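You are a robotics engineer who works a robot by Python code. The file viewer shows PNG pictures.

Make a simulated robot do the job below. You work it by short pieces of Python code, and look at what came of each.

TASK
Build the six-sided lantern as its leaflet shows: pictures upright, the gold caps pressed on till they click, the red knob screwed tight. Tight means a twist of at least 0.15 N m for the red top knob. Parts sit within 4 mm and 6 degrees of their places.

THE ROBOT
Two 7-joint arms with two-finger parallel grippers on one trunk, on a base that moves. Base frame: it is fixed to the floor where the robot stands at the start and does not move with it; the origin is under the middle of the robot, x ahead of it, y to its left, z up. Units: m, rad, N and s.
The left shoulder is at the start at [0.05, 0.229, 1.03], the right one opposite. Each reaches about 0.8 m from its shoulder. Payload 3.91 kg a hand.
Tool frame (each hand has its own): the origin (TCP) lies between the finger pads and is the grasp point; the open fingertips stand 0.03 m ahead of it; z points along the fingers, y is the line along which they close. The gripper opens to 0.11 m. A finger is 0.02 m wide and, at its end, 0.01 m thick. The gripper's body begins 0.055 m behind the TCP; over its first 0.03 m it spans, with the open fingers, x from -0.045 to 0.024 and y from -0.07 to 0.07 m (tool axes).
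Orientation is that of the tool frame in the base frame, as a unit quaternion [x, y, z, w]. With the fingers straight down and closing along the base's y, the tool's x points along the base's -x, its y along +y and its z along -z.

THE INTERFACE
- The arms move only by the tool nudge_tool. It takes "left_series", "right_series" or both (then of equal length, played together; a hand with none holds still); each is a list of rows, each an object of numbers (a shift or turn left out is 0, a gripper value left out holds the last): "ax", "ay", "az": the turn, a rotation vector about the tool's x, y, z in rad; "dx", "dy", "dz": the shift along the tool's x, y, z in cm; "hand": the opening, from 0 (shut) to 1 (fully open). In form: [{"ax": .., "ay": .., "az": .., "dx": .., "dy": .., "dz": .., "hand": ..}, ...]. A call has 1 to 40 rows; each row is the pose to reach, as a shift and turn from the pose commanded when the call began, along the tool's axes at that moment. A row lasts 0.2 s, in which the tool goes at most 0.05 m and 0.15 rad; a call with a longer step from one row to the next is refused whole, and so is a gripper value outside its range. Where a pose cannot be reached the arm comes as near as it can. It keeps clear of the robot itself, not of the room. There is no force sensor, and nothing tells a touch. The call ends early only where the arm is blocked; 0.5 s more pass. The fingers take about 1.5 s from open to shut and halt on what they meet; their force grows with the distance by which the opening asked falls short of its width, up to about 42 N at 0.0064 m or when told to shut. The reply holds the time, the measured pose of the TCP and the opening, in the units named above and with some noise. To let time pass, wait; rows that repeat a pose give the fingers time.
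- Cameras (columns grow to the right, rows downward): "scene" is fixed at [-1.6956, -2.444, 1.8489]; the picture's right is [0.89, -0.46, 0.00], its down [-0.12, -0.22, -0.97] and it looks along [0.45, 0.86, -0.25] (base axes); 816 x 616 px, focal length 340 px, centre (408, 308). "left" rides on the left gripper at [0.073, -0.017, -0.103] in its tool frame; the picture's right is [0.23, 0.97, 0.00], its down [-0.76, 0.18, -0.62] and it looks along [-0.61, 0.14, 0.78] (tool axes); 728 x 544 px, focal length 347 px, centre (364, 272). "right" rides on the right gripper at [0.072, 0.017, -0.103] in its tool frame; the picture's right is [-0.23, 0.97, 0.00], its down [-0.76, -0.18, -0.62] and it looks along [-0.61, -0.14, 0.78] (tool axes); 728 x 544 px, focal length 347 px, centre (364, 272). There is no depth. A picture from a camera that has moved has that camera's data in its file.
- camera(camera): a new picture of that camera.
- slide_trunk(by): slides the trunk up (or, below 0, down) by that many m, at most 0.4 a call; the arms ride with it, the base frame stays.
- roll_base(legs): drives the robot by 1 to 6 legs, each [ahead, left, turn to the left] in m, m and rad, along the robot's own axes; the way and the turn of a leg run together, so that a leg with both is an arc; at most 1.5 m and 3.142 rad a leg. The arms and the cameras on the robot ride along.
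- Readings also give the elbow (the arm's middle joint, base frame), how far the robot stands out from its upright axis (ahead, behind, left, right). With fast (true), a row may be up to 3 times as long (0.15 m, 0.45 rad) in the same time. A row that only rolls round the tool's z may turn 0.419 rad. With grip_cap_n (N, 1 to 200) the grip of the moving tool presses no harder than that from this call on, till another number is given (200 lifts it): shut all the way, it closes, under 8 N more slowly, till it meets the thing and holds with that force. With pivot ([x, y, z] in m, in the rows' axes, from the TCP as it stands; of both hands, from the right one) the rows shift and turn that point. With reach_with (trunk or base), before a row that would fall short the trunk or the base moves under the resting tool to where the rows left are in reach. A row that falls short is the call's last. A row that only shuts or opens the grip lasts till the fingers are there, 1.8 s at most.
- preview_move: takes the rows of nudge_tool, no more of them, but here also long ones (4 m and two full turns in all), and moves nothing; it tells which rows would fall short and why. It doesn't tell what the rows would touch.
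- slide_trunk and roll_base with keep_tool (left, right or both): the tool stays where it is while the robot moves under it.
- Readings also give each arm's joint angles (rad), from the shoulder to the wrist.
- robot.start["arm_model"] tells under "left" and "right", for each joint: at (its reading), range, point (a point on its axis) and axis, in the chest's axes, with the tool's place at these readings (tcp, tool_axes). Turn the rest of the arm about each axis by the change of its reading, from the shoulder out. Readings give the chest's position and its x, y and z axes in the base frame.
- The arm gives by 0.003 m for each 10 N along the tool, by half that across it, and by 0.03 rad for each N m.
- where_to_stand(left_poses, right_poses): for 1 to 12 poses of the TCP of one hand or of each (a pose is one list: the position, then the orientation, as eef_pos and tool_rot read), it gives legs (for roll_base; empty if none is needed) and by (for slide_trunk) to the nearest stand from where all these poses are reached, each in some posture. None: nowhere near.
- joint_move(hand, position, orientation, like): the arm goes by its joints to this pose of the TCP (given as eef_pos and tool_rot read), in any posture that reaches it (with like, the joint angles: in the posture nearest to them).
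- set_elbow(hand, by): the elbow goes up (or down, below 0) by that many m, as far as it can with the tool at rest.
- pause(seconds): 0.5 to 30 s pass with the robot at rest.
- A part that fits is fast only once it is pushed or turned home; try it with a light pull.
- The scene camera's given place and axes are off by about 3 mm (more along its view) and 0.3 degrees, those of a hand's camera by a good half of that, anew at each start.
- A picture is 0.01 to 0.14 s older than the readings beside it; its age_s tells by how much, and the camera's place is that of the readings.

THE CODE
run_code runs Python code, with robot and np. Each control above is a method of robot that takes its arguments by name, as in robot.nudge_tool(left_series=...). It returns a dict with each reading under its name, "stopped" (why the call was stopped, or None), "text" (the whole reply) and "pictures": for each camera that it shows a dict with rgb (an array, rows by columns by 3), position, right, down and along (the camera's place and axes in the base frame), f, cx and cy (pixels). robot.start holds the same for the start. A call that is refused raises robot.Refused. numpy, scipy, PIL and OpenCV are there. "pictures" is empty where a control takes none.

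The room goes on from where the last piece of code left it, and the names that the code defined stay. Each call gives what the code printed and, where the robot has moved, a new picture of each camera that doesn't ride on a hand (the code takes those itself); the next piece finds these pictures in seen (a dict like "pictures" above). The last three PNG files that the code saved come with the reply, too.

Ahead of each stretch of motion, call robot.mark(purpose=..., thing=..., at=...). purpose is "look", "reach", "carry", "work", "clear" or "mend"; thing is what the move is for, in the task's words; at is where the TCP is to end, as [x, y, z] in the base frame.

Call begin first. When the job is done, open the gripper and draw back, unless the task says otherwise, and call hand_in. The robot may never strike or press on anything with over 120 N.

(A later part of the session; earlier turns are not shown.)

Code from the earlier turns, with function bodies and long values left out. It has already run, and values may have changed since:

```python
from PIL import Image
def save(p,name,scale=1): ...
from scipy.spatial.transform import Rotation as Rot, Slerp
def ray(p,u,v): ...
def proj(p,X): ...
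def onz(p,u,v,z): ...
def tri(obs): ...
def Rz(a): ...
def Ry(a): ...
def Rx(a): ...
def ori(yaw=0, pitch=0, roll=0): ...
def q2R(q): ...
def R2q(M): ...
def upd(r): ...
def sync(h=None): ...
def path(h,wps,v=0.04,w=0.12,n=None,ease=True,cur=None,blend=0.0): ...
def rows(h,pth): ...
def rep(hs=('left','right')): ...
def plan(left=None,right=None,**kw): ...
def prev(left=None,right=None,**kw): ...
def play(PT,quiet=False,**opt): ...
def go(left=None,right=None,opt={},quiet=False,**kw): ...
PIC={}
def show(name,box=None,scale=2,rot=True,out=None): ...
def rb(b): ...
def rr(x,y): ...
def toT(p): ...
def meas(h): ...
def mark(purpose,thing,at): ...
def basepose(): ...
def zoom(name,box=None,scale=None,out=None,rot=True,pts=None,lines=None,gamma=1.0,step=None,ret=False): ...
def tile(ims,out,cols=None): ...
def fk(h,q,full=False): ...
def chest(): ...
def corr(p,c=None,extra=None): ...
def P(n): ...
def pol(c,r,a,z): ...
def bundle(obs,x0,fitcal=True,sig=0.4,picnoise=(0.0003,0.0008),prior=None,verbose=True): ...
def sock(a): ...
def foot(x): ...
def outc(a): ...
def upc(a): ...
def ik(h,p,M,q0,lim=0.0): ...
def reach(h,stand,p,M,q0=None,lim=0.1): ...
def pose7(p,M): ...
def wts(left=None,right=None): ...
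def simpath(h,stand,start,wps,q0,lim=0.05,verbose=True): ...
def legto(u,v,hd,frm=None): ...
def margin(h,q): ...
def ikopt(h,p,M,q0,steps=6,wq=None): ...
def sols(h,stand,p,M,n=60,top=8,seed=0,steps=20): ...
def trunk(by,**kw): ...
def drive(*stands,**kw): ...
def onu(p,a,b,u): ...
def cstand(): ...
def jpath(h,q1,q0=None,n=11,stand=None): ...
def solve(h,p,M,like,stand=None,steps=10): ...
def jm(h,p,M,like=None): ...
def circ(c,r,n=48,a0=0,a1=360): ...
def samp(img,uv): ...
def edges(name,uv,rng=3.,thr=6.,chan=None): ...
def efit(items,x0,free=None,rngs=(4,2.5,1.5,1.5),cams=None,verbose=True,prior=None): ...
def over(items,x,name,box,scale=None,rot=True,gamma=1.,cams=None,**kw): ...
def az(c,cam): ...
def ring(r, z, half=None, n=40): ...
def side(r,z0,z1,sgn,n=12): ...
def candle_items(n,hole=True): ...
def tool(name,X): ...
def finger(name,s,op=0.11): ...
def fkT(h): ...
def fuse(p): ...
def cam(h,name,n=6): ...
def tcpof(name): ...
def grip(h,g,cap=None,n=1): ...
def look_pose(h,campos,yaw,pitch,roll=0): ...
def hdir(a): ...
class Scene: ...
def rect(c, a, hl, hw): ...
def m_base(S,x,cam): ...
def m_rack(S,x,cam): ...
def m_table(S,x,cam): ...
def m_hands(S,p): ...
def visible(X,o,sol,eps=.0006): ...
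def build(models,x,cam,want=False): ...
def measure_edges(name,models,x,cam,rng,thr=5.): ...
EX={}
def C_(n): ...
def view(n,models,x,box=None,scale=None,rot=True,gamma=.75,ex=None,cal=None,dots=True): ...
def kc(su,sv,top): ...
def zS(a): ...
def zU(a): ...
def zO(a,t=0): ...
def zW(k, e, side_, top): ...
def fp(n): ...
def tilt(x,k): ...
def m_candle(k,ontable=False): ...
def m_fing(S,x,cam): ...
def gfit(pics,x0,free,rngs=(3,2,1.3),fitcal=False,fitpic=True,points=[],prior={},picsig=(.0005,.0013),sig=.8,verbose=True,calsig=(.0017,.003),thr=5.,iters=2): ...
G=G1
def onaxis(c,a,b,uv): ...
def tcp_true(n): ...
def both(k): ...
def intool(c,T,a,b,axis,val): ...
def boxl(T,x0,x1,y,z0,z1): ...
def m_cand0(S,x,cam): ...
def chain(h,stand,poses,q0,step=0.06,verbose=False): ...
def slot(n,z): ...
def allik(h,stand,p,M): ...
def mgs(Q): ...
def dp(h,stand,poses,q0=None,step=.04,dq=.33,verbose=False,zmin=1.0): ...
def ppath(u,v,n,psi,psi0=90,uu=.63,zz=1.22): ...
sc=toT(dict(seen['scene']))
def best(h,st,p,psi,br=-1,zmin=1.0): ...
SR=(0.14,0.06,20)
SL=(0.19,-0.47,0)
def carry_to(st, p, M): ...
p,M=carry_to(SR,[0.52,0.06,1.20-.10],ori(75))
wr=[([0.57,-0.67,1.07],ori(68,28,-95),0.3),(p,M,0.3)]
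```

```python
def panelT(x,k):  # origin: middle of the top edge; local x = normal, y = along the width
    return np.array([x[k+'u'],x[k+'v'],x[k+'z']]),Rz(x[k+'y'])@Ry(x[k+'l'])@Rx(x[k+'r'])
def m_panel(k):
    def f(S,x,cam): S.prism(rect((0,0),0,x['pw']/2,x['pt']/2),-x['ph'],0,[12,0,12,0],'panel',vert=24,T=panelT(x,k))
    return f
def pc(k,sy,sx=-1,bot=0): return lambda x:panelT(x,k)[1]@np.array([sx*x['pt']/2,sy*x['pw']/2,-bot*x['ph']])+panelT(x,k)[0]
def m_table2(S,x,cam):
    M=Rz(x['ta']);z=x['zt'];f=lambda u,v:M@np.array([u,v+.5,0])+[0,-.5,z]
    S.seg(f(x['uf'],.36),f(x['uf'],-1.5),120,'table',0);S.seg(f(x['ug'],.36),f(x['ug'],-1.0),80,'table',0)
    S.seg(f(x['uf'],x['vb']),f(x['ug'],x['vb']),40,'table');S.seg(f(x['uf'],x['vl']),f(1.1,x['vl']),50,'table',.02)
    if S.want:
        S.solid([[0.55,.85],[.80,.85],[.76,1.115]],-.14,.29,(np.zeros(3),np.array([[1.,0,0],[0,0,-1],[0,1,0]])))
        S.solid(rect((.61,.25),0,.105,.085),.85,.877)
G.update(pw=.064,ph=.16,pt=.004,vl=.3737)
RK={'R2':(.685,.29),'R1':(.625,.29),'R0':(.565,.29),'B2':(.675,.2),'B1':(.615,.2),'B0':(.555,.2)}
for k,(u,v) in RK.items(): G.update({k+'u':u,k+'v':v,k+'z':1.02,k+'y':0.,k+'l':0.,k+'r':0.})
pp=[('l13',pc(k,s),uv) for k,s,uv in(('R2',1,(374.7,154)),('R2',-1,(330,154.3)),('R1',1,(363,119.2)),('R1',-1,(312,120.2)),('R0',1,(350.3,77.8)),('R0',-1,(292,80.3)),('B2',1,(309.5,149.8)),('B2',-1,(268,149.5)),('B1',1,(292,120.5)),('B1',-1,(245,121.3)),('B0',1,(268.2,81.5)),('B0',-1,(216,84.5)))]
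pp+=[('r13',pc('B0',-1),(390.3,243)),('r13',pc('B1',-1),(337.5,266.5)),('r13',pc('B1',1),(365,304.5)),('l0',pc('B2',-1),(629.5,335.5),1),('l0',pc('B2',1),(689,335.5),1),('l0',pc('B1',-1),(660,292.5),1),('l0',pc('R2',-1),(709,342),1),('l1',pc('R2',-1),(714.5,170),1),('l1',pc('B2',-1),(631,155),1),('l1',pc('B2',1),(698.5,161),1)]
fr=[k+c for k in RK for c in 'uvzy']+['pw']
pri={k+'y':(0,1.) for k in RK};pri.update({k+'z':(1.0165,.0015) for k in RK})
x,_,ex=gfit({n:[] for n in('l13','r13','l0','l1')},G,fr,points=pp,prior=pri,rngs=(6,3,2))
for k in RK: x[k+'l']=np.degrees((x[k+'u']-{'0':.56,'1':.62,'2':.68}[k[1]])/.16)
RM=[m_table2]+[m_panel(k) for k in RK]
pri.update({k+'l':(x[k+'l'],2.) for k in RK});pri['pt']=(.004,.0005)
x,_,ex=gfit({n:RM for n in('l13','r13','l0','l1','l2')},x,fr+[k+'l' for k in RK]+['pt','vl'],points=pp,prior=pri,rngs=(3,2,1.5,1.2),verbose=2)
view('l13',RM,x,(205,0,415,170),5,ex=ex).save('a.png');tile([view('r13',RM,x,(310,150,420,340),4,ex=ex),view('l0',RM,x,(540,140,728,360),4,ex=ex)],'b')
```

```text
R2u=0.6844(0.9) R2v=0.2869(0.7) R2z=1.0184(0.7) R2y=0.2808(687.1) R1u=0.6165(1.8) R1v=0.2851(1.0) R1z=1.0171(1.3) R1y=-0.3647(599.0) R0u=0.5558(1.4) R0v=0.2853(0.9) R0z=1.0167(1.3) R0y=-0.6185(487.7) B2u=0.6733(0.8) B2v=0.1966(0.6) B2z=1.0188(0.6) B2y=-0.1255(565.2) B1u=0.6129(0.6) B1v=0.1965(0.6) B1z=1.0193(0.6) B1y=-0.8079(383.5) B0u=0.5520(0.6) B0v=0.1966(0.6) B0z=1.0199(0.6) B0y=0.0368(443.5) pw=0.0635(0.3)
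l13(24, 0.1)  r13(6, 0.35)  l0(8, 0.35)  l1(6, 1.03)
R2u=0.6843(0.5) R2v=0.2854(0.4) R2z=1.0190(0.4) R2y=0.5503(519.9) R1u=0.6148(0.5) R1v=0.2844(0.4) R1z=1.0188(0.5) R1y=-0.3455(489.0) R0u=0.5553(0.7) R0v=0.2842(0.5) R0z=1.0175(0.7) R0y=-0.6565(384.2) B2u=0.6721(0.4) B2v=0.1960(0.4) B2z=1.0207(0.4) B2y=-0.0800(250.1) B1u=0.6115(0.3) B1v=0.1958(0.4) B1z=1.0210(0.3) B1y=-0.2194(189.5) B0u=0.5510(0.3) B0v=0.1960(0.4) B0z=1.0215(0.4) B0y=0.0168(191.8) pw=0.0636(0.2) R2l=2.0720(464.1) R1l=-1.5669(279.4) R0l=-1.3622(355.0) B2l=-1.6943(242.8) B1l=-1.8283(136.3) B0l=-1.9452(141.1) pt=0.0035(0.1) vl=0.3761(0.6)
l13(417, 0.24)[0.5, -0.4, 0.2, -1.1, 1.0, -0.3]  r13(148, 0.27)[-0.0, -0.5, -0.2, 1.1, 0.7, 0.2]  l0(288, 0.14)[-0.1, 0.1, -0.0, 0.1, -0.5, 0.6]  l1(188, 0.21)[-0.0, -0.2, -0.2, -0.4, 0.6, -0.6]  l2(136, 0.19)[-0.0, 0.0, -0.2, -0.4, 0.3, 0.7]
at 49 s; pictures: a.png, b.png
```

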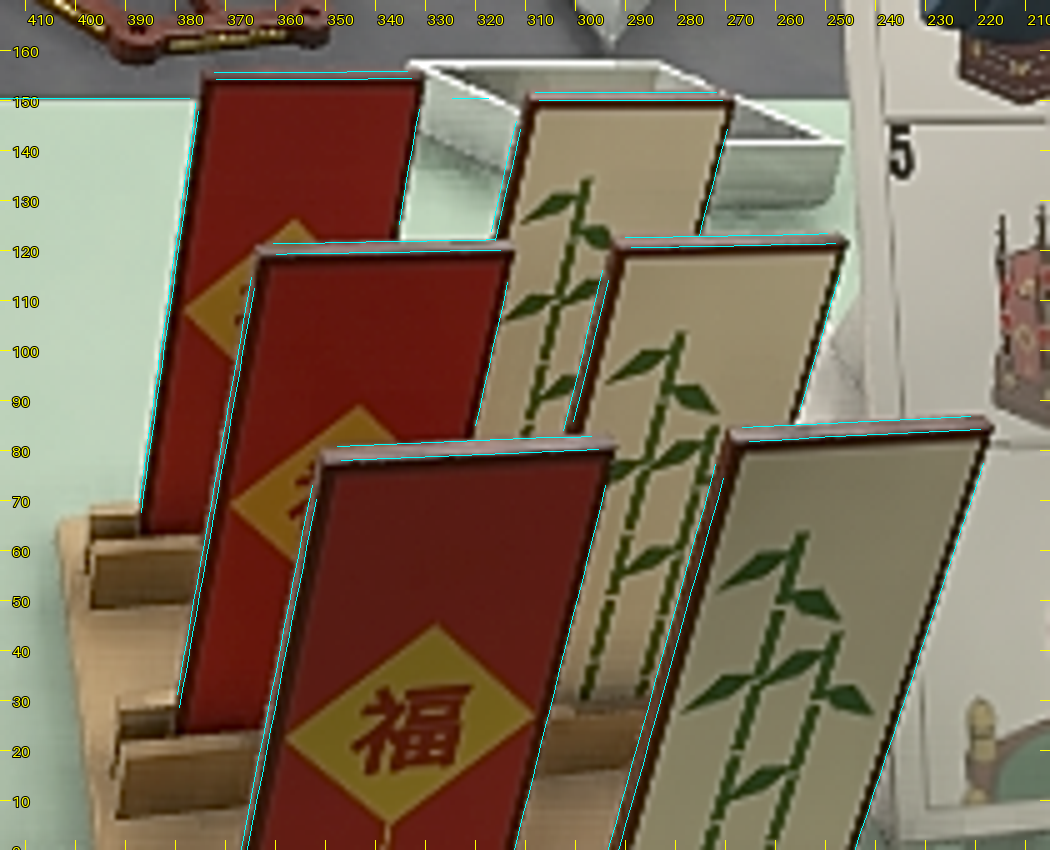

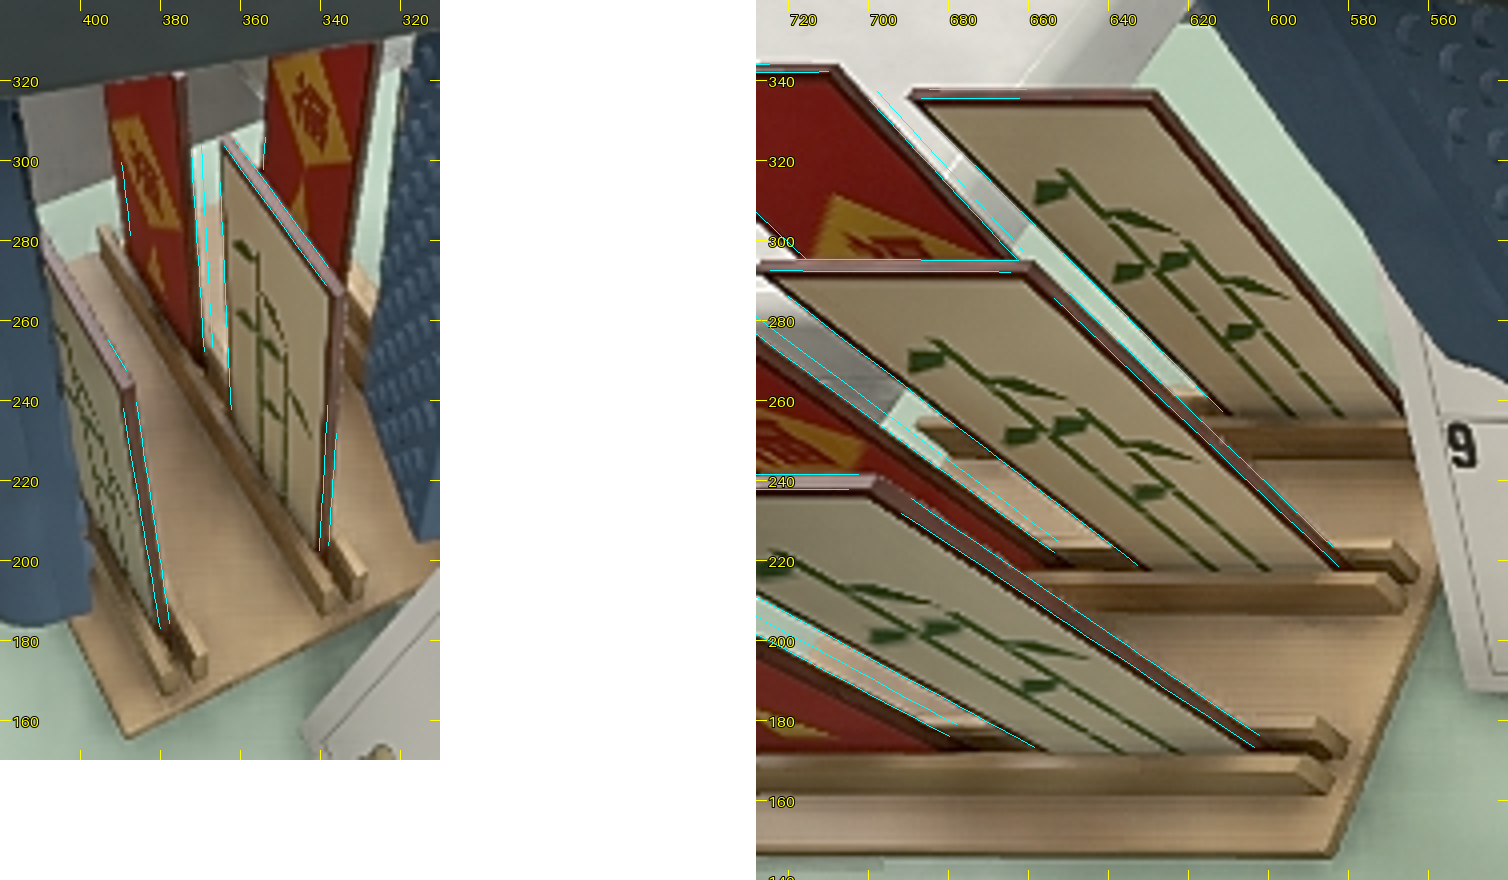

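```python
EX.update(ex);G.update(x);G['pt']=.004;G['pw']=.064;G['ph']=.165
for k in RK: G[k+'z']=1.021;G[k+'y']=0.;G[k+'v']=.286 if k[0]=='R' else .196
G.update(R0u=.551,R1u=.6113,R2u=.682,R0l=-1.9,R1l=-1.9,R2l=1.9)
pL=np.array([.6768,.286,1.11])
m,qL,e=best('left',cstand(),pL,-90);print(m,qL,e);jpath('left',qL)
print(dp('left',cstand(),[(pL,ori(-90)),([.6768,.286,1.026],ori(-90)),([.6768,.286,1.08],ori(-90)),([.66,.42,1.22],ori(-90)),([.52,.46,1.22],ori(-90))],q0=qL,verbose=True))
```

```text
0.46 [ 1.71  0.06 -1.77  0.84  1.8  -1.52 -1.15] [0.39 0.39 1.31]
0.0 tcp [0.397 0.398 1.255] z [ 0.57 -0.24 -0.79] wrist [0.289 0.444 1.404] elbow [0.045 0.588 1.304]
0.1 tcp [0.44  0.345 1.296] z [ 0.55 -0.56 -0.61] wrist [0.334 0.451 1.413] elbow [0.082 0.59  1.325]
0.2 tcp [0.492 0.314 1.351] z [ 0.58 -0.74 -0.34] wrist [0.381 0.454 1.416] elbow [0.123 0.587 1.341]
0.3 tcp [0.557 0.311 1.401] z [ 0.67 -0.74 -0.07] wrist [0.429 0.451 1.414] elbow [0.164 0.579 1.352]
0.4 tcp [0.629 0.333 1.427] z [ 0.81 -0.58  0.1 ] wrist [0.475 0.442 1.408] elbow [0.205 0.566 1.358]
0.5 tcp [0.698 0.367 1.418] z [ 0.94 -0.32  0.11] wrist [0.519 0.428 1.397] elbow [0.246 0.547 1.359]
0.6 tcp [0.75  0.399 1.372] z [ 1.   -0.06 -0.06] wrist [0.561 0.409 1.382] elbow [0.284 0.524 1.356]
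0.7 tcp [0.774 0.412 1.299] z [ 0.93  0.14 -0.34] wrist [0.598 0.386 1.365] elbow [0.319 0.496 1.349]
0.8 tcp [0.767 0.397 1.219] z [ 0.72  0.21 -0.66] wrist [0.63  0.357 1.344] elbow [0.349 0.464 1.338]
0.9 tcp [0.731 0.353 1.15 ] z [ 0.39  0.15 -0.91] wrist [0.657 0.325 1.323] elbow [0.375 0.429 1.325]
1.0 tcp [0.678 0.289 1.11 ] z [ 0.  0. -1.] wrist [0.677 0.289 1.3  ] elbow [0.394 0.39  1.31 ]
   [0.677 0.286 1.11 ] [ 1.71  0.06 -1.77  0.84  1.8  -1.52 -1.15] elbow [0.39 0.39 1.31]
   [0.677 0.286 1.026] [ 1.48  0.06 -1.61  0.83  1.53 -1.48 -1.15] elbow [0.4  0.39 1.24]
   [0.677 0.286 1.08 ] [ 1.63  0.06 -1.72  0.85  1.71 -1.51 -1.14] elbow [0.4  0.39 1.29]
   [0.66 0.42 1.22] [ 1.99  0.17 -2.14  0.68  2.2  -1.61 -1.52] elbow [0.36 0.42 1.39]
   [0.52 0.46 1.22] [ 2.23  0.71 -2.13  1.51  2.06 -1.53 -1.27] elbow [0.23 0.53 1.41]
(0.4, array([ 1.7096,  0.0562, -1.7685,  0.8433,  1.8005, -1.523 , -1.1549]), array([ 2.2345,  0.7079, -2.1255,  1.5098,  2.0625, -1.525 , -1.2723]))
at 49 s; pictures: none, as the robot has not moved
```

```python
mark('reach','red panel',[.6768,.286,1.026])
jm('left',[.6768,.286,1.13],ori(-90),qL)
go(left=[([.678,.286,1.068],None,0.27,0.012)])
both(14)
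RMk=lambda ks:[m_table2]+[m_panel(k) for k in ks]
view('l14',RM,G,(100,0,628,360),2.4).save('a.png')
```

```text
jm None
left pos [0.6767 0.2869 1.1307] err mm [-0.1  0.9  0.7] rot err deg [-0.09 -0.07  0.07] open 0.1096 q [ 1.77  0.04 -1.82  0.83  1.88 -1.53 -1.17]
elbow [0.394  0.387  1.3258] chest [0.121, 0.0827, 1.2679]
left pos [0.6785 0.2858 1.0669] err mm [ 0.5 -0.2 -1.1] rot err deg [-0.16  0.02  0.07] open 0.0301 q [ 1.66  0.05 -1.83  0.84  1.81 -1.44 -1.16]
at 55 s; pictures: scene, a.png
```

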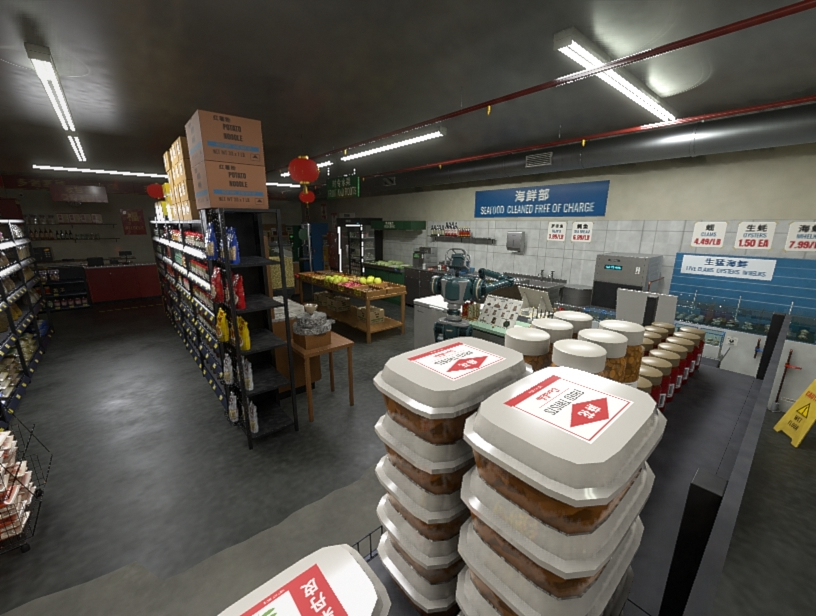

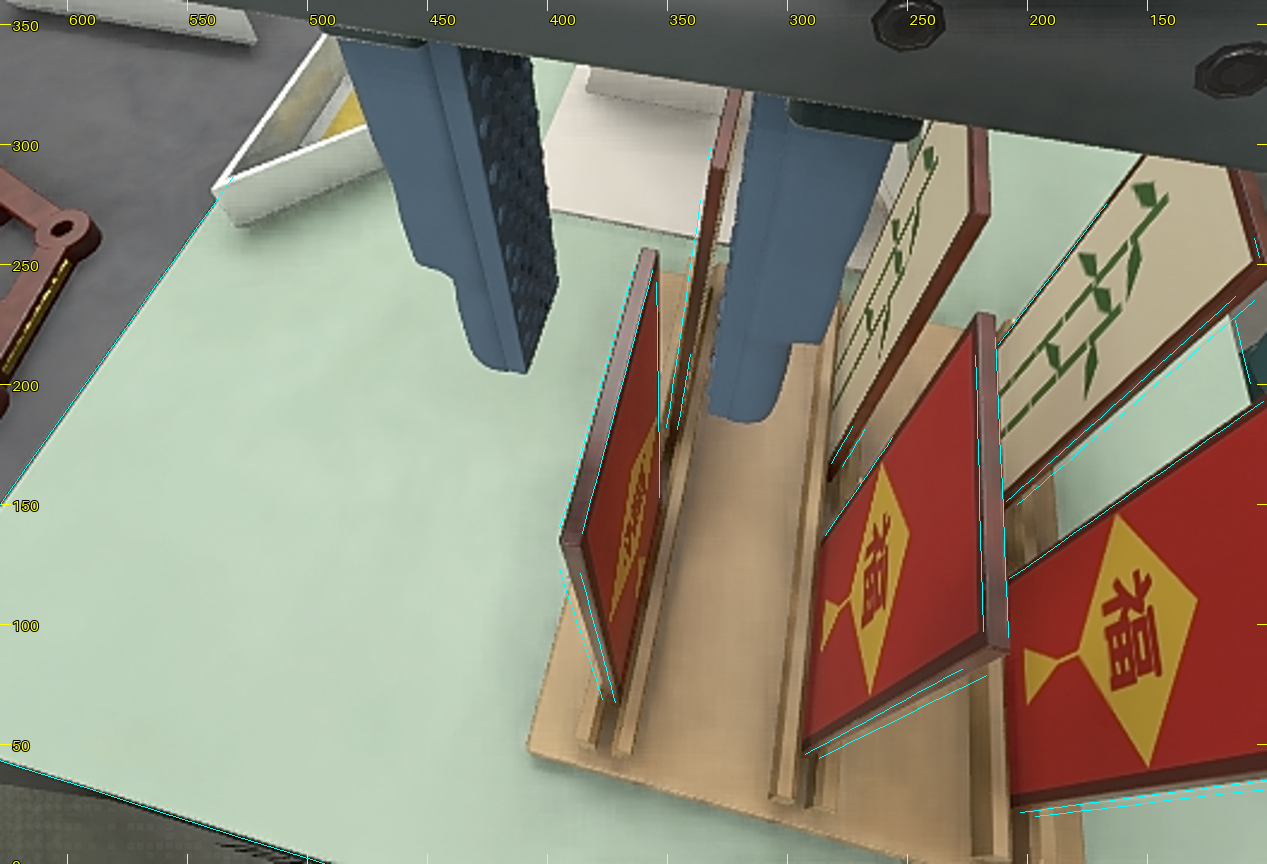

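```python
def panelT(x,k):
    return np.array([x[k+'u'],x[k+'v'],x[k+'z']+(x.get('pz',0.) if k in RK else 0)]),Rz(x[k+'y'])@Ry(x[k+'l'])@Rx(x[k+'r'])
G['pz']=0.
pp2=[('l14',pc('R2',1,1),(394.8,135.2),1),('l14',pc('R2',1,-1),(385.7,133),1),('l14',pc('R2',-1,1),(361,256.8),1),('l14',pc('R2',-1,-1),(354.3,256),1),('l14',pc('R1',1,1),(218,91),1),('l14',pc('R1',1,-1),(207.5,88),1),('l14',pc('R1',-1,1),(222,230),1),('l14',pc('R1',-1,-1),(213.5,229),1)]
fr=[k+c for k in RK for c in 'uvyl']+['pw','pt','pz'];pri={k+'y':(0,.3) for k in RK};pri.update({k+'l':(G[k+'l'],.3) for k in RK})
x,_,ex=gfit({n:RM for n in('l14','l13','r13','l0','l1')},G,fr,points=pp+pp2,prior=pri,rngs=(4,2.5,1.5,1.2),verbose=2)
view('l14',RM,x,(180,0,420,300),3.5,ex=ex).save('a.png')
```

```text
R2u=0.6813(0.3) R2v=0.2853(0.2) R2y=0.0565(131.0) R2l=1.9066(91.2) R1u=0.6111(0.2) R1v=0.2854(0.2) R1y=-0.0366(128.1) R1l=-1.7867(89.2) R0u=0.5511(0.2) R0v=0.2856(0.2) R0y=-0.0106(149.2) R0l=-1.8414(115.1) B2u=0.6710(0.3) B2v=0.1952(0.2) B2y=-0.0635(202.0) B2l=-1.7219(129.1) B1u=0.6109(0.2) B1v=0.1953(0.2) B1y=-0.1332(158.1) B1l=-1.8003(109.5) B0u=0.5508(0.2) B0v=0.1954(0.2) B0y=-0.0821(124.2) B0l=-1.8260(91.4) pw=0.0633(0.1) pt=0.0036(0.1) pz=0.0012(0.3)
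l14(395, 0.13)[-0.2, -0.3, -0.3, 0.7, -0.3, 1.0]  l13(415, 0.19)[0.0, 0.1, -0.2, -1.7, -0.0, 0.1]  r13(175, 0.27)[-0.0, -0.4, -0.2, 1.0, 1.1, -0.3]  l0(273, 0.08)[-0.0, 0.2, -0.3, -0.2, 0.0, 1.1]  l1(188, 0.18)[0.1, 0.1, -0.2, -0.5, 0.3, -0.0]
at 55 s; pictures: a.png
```

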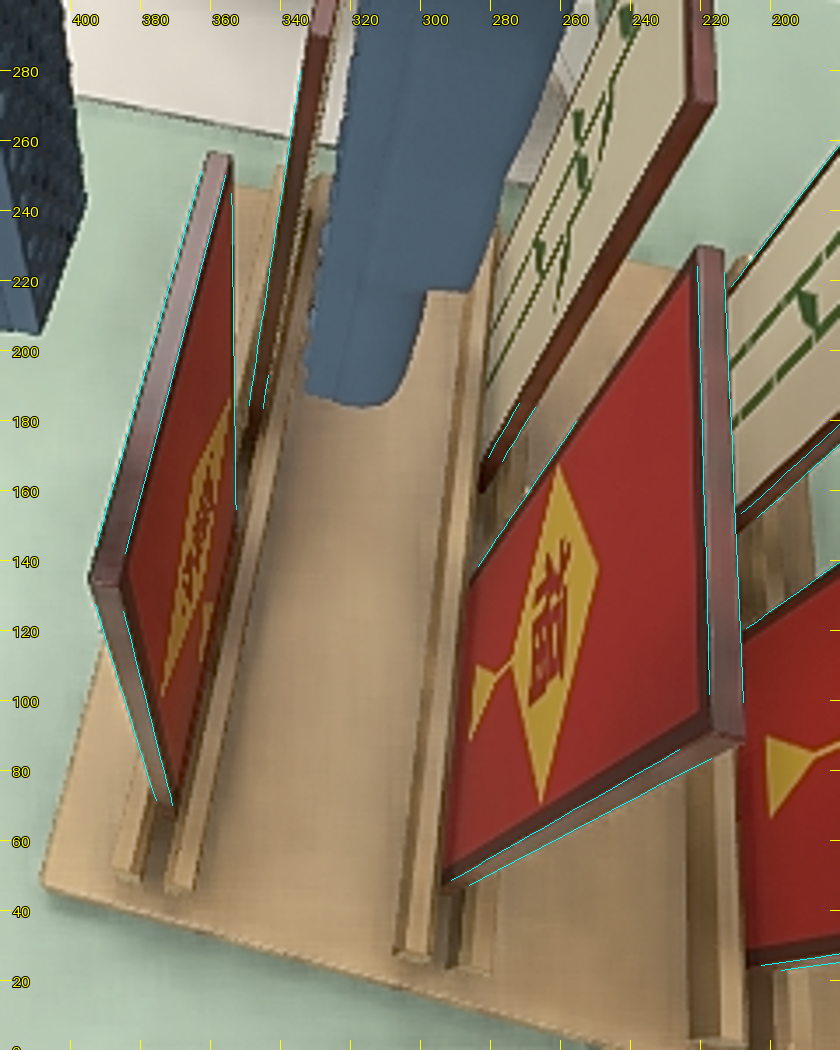

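```python
tile([zoom('l14',(200,40,300,110),9,ret=True,gamma=.6),zoom('l14',(355,55,405,150),7,ret=True,gamma=.6)],'a')
```

```text
at 55 s; pictures: a.png
```

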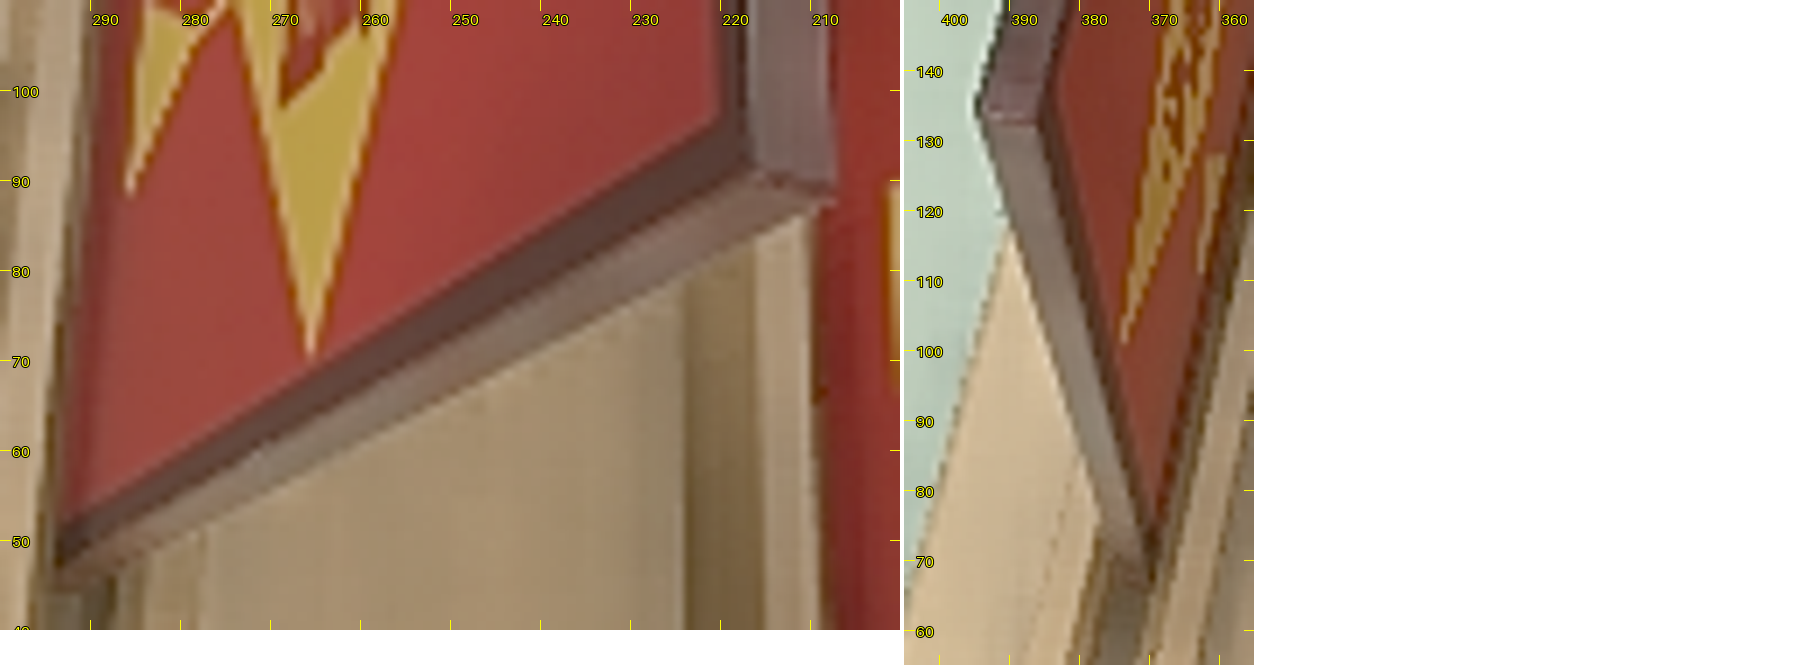

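```python
EX.update(ex);G.update(x)
print('leaflet',tri([(C_('r13'),176.5,350.5),(C_('l2'),560,145.5),(C_('l3'),674,232)]),tri([(C_('l2'),232,111.5),(C_('l3'),555,122)]),onz(C_('r13'),344.5,157,.853),onz(C_('r12'),259,117,.853))
def rackgrasp(k): return np.array([G[k+'u']-np.sin(np.radians(G[k+'l']))*.16,G[k+'v'],1.027])
def bias(h,n):  # how far the true tool is from the commanded one, by picture n
    t,M=tcp_true(n);return t-PIC[n]['cmd'][0]
print(bias('left','l14')*1000)
pg=rackgrasp('R2')-bias('left','l14')*[1,1,0]
mark('reach','red panel',pg)
go(left=[(pg,None,None,0.015)])
grip('left',0,cap=25)
cam('left','l15')
mark('carry','red panel',[0.40,0.48,1.22])
pr_=rackgrasp('R0')+[-.003,0,.041]
wl=[(pg+[0,0,0.045],None,None,0.02),([0.66,0.33,1.18],None),([0.60,0.44,1.22],ori(-85)),([0.40,0.48,1.22],ori(-70))]
prev(left=wl)
go(left=wl)
wr=[([0.55,0.22,1.15],ori(88)),(pr_,ori(90),0.27)]
prev(right=wr)
```

```text
leaflet (array([0.7315, 0.1193, 1.1149]), [array([ 1.5, -0.1]), array([-0.9, -0.4]), array([-0.4,  0.5])]) (array([ 0.7264, -0.3016,  1.1157]), [array([-0.1, -0.2]), array([-0.1,  0.3])]) [0.583  0.1202 0.853 ] [ 0.5778 -0.2973  0.853 ]
[ 0.1615 -0.1675 -0.9047]
left pos [0.6759 0.2856 1.0264] err mm [ 0.   0.1 -0.6] rot err deg [-0.09 -0.07  0.07] open 0.0301 q [ 1.61  0.04 -1.88  0.85  1.81 -1.36 -1.15]
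left opening 0.0033 t 57.7
every row is in reach
left pos [0.3998 0.4798 1.2193] err mm [-0.2 -0.2 -0.7] rot err deg [-0.18  0.31 -0.07] open 0.0032 q [ 2.16  1.14 -1.82  1.93  1.9  -1.76 -0.79]
every row is in reach
at 61 s; pictures: scene
```

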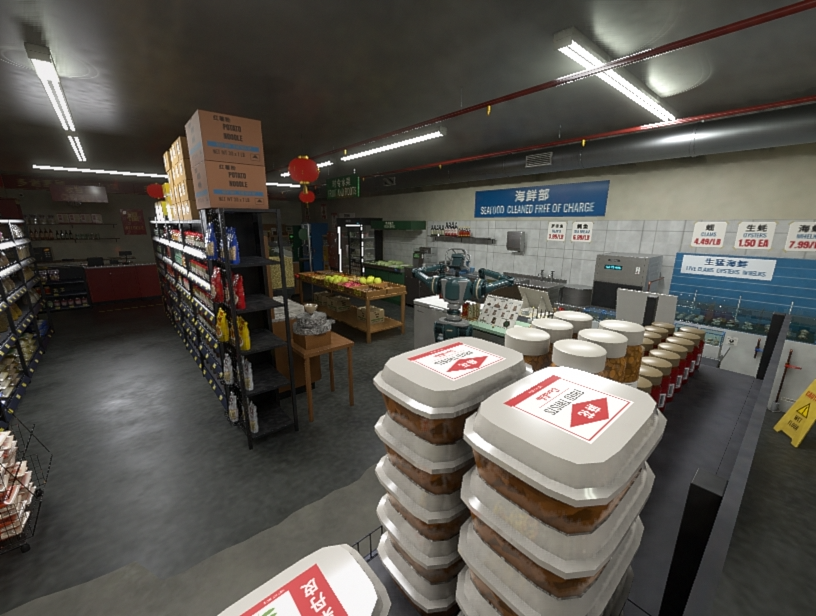

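```python
mark('reach','red panel',rackgrasp('R0'))
go(right=wr)
both(16)
RM=RMk(['R0','R1','B0','B1','B2'])
x,_,ex=gfit({'r16':RM},G,['R0u','R0v'],prior={'R0u':(G['R0u'],.0003),'R0v':(G['R0v'],.0003)},rngs=(4,2.5,1.5),verbose=2);EX.update(ex)
print(bias('right','r16')*1000)
view('r16',RM,x,(150,0,600,350),2.4).save('a.png');zoom('l16',out='b')
```

```text
right pos [0.5503 0.2847 1.0669] err mm [-2.9 -0.9 -1.1] rot err deg [-0.32  0.04 -0.02] open 0.0301 q [ 1.55 -0.02 -1.58  1.25  1.55 -1.56  0.04]
R0u=0.5507(0.1) R0v=0.2857(0.2)
r16(270, 0.24)[-0.2, 0.2, 0.5, -1.5, -0.6, -0.9]
[-2.4329  0.1378 -1.1471]
at 63 s; pictures: scene, a.png, b.png
```

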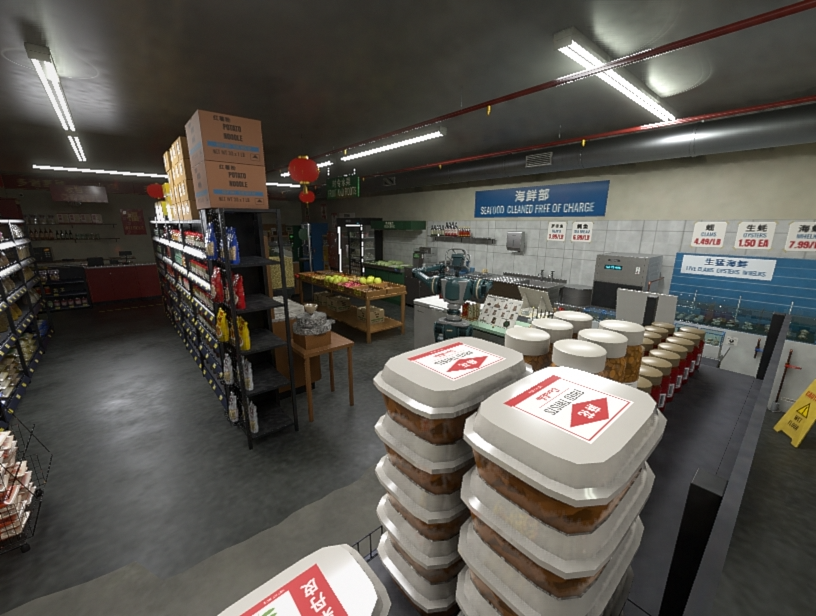

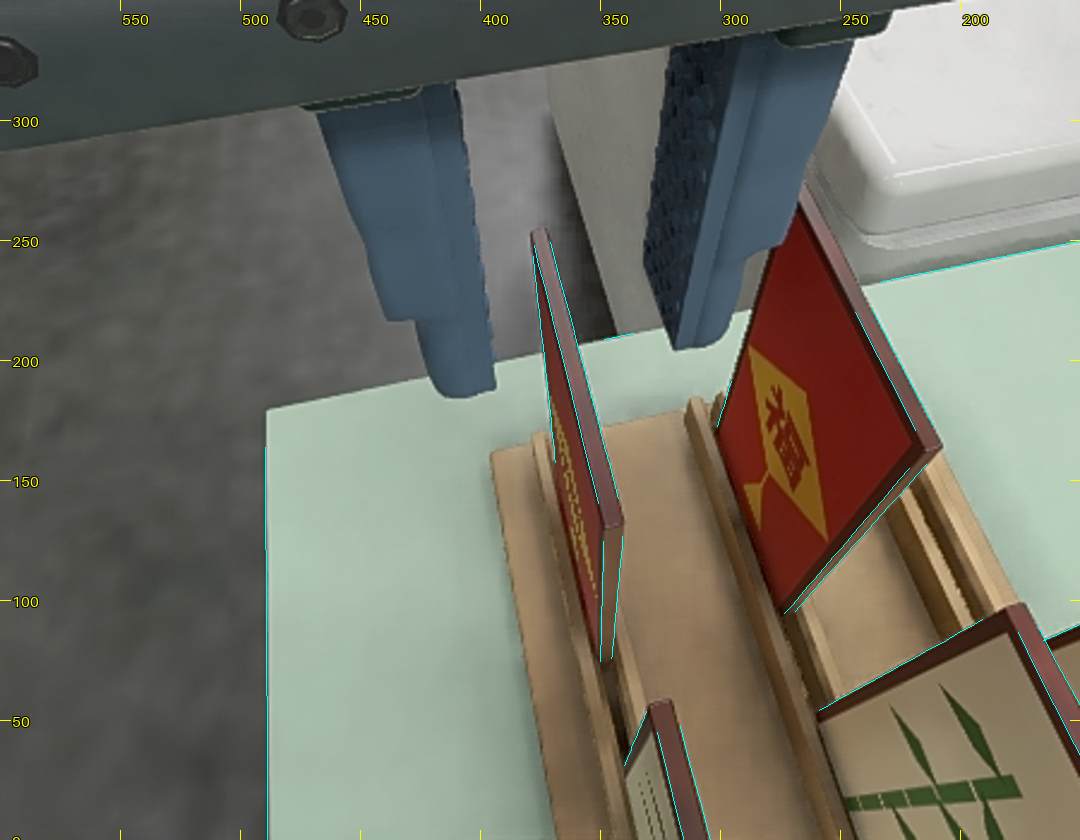

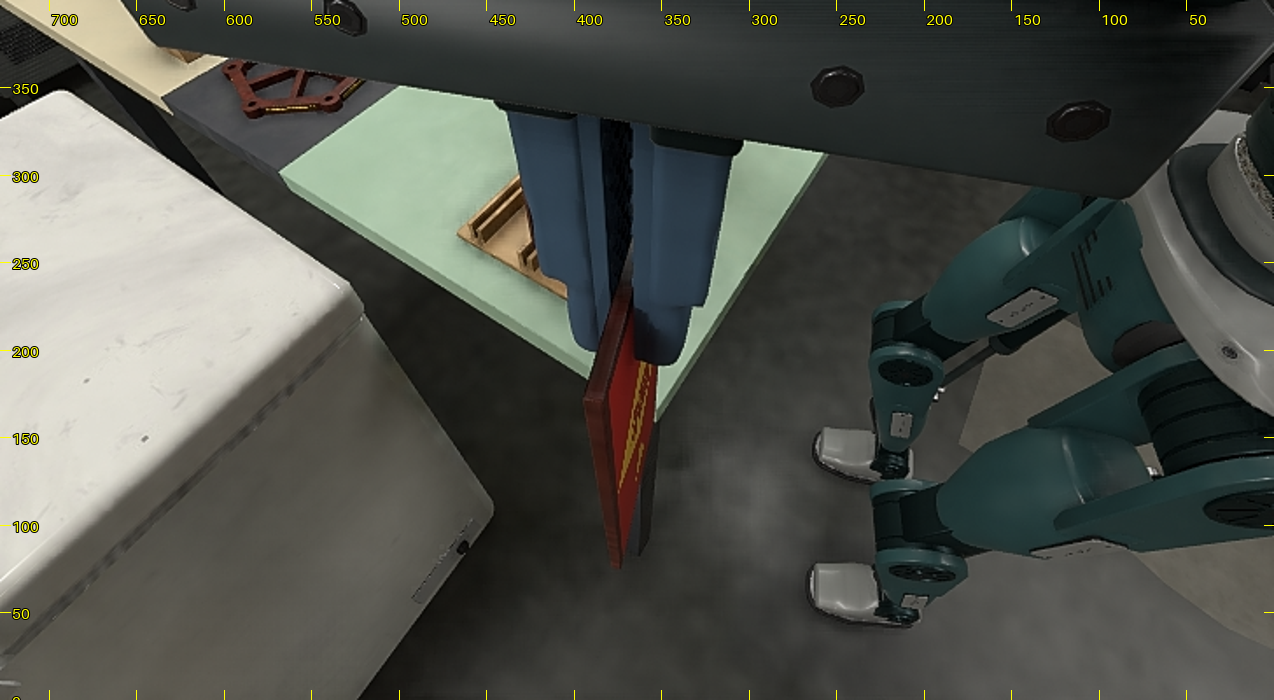

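```python
pg=rackgrasp('R0')-bias('right','r16')*[1,1,.5]
mark('reach','red panel',pg)
go(right=[(pg,None,None,0.015)])
grip('right',0,cap=25)
cam('right','r17')
pw_,Mw=carry_to(SL,[0.54,-0.68,1.22],ori(70));print(pw_)
mark('carry','red panels',[0.54,-0.68,1.22])
wr=[(pg+[0,0,0.05],None,None,0.02),([0.49,0.27,1.16],None),([0.48,0.12,1.21],None),(pw_,Mw)]
prev(right=wr)
go(right=wr)
drive(SL)
both(18)
zoom('l18',out='a');zoom('r18',out='b')
```

```text
right pos [0.5583 0.2859 1.0274] err mm [-0.4  0.5 -0.2] rot err deg [-0.25 -0.05 -0.09] open 0.0301 q [ 1.48 -0.02 -1.63  1.21  1.5  -1.49  0.02]
right opening 0.0032 t 66.0
[ 0.5364 -0.0241  1.22  ]
every row is in reach
right pos [ 0.5357 -0.0223  1.2192] err mm [-0.7  1.8 -0.8] rot err deg [-0.09 -0.07  0.14] open 0.0032 q [ 1.79  0.96 -1.32  2.13  1.92 -1.87  0.01]
base None [ 0.1902 -0.4639 -0.5668] stands out [0.451, 0.295, 0.569, 0.537]
at 75 s; pictures: scene, a.png, b.png
```

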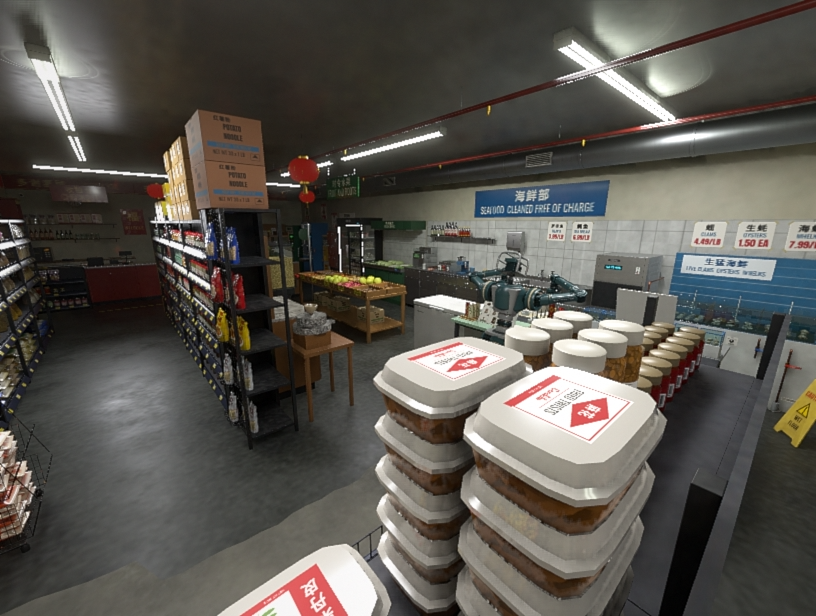

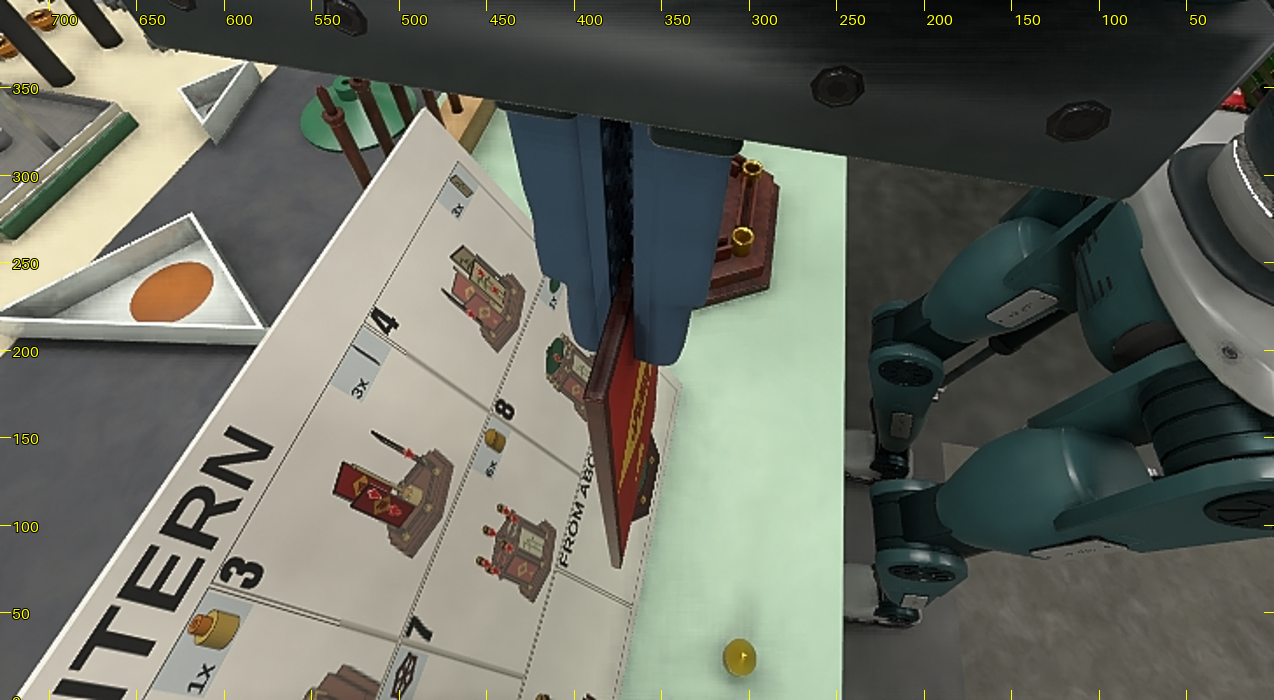

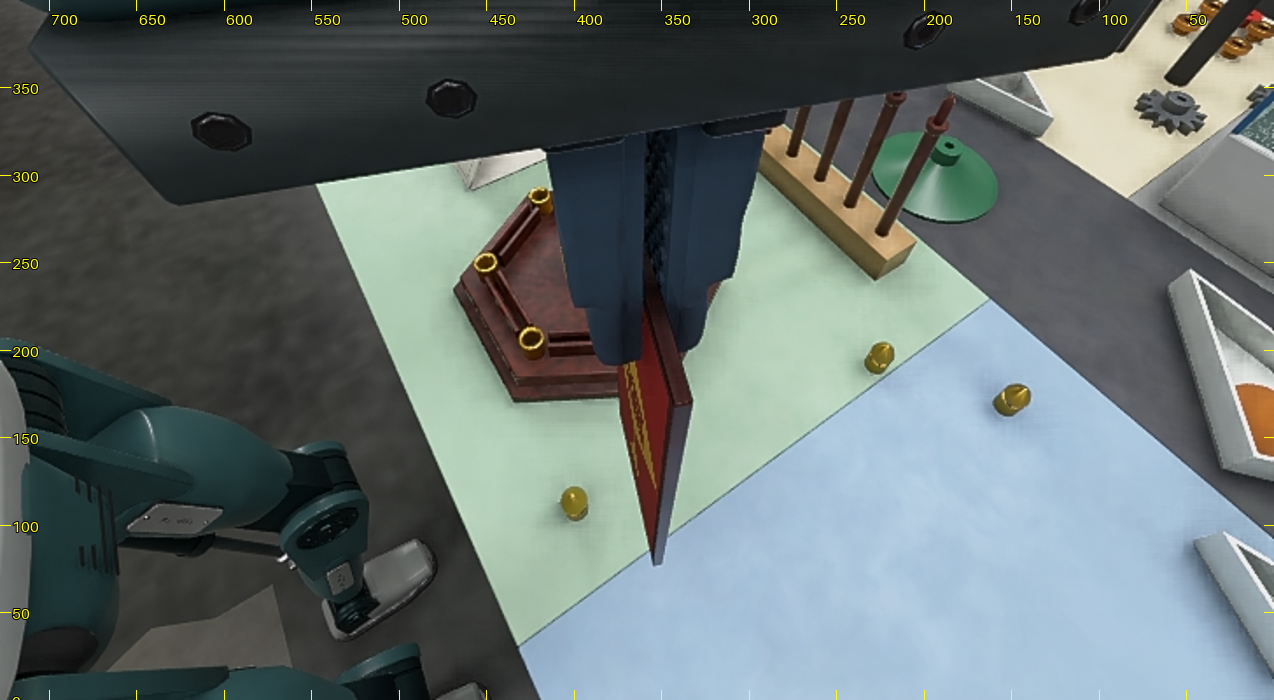

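```python
def m_occ(S,x,cam):
    if S.want: S.solid([[0.575,.85],[.80,.85],[.735,1.12]],-.125,.305,(np.zeros(3),np.array([[1.,0,0],[0,0,-1],[0,1,0]])))
def m_table2(S,x,cam):
    M=Rz(x['ta']);z=x['zt'];f=lambda u,v:M@np.array([u,v+.5,0])+[0,-.5,z]
    S.seg(f(x['uf'],.36),f(x['uf'],-1.5),120,'table',0);S.seg(f(x['ug'],.36),f(x['ug'],-1.0),80,'table',0)
    S.seg(f(x['uf'],x['vb']),f(x['ug'],x['vb']),40,'table');S.seg(f(x['uf'],x['vl']),f(1.1,x['vl']),50,'table',.02)
    m_occ(S,x,cam)
    if S.want: S.solid(rect((.61,.25),0,.105,.085),.85,.877)
PLACED=[]
def m_placed(S,x,cam):
    for k in PLACED: m_panel(k)(S,x,cam)
def LM(): return [m_base,m_cand0,m_rack,m_table2,m_placed]
def held_panel(x,k,T,dz=.005):
    t,M=T;nrm=M[:,1];ya=np.degrees(np.arctan2(nrm[1],nrm[0]));Rl=Rz(-ya)@np.stack([M[:,1],np.cross(-M[:,2],M[:,1]),-M[:,2]],1)
    e=Rot.from_matrix(Rl).as_euler('YXZ',degrees=True);c=t+M[:,2]*dz
    x.update({k+'u':c[0],k+'v':c[1],k+'z':c[2],k+'y':ya,k+'l':e[0],k+'r':e[1]})
def slot_err(x,k,n):
    t,M=panelT(x,k);b=t-M[:,2]*x['ph'];tg=pol((x['cu'],x['cv']),x['ap'],n+x['a0'],x['zt']+x['h2']);e=hdir(n+x['a0']);al=hdir(n+x['a0']+90)
    ye=(x[k+'y']-n-x['a0']+90)%180-90
    print('%s bottom: out %.2f along %.2f up %.2f mm; lean out %.2f along %.2f, yaw %.2f deg'%(k,(b-tg)@e*1e3,(b-tg)@al*1e3,(b-tg)[2]*1e3,np.degrees(M[:,2]@e),np.degrees(M[:,2]@al),ye))
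    return b,tg,M,ye
def panel_fit(n,k,sl,others=(),extra=(),pts=[]):
    x=dict(G);held_panel(x,k,PIC[n]['tcp'])
    pri={k+c:(x[k+c],s) for c,s in zip('uvzylr',(.0008,.0008,.0008,.3,.3,.5))};pri.update(cu=(G['cu'],.0004),cv=(G['cv'],.0004),a0=(G['a0'],.1),ph=(G['ph'],.002))
    md=LM()+[m_panel(k)];pc_={n:md};pc_.update({o:md for o in others})
    x,_,ex=gfit(pc_,x,[k+c for c in 'uvzylr']+['cu','cv','a0']+list(extra),prior=pri,rngs=(4,2.5,1.5,1.2),verbose=2,points=pts);EX.update(ex)
    slot_err(x,k,sl);return x,md
G['gap']=.009;G['ph']=.166
ph_=slot(300,1.080)
mark('carry','red panel',slot(300,1.051))
wr=[(slot(300,1.125)+0.02*hdir(300),ori(32)),(ph_,ori(30),None,0.02)]
prev(right=wr);go(right=wr)
both(19)
x,md=panel_fit('r19','P300',300,extra=['ph'])
view('r19',md,x,(230,0,520,300),3.6).save('a.png')
```

```text
every row is in reach
right pos [ 0.6581 -0.532   1.0816] err mm [ 1.3 -0.6  1.6] rot err deg [-0.15  0.21 -0.08] open 0.0032 q [ 1.57  0.41 -1.57  1.61  1.57 -1.58  0.67]
P300u=0.6580(0.4) P300v=-0.5321(0.3) P300z=1.0763(0.7) P300y=119.9288(230.0) P300l=-0.1561(90.3) P300r=0.1396(240.3) cu=0.6201(0.3) cv=-0.4672(0.2) a0=-0.0094(62.0) ph=0.1662(1.9)
r19(612, 0.27)[0.0, -0.3, 0.4, 0.1, 0.9, -0.6]
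P300 bottom: out 1.05 along -0.03 up 30.25 mm; lean out 0.16 along 0.14, yaw -0.06 deg
at 77 s; pictures: scene, a.png
```

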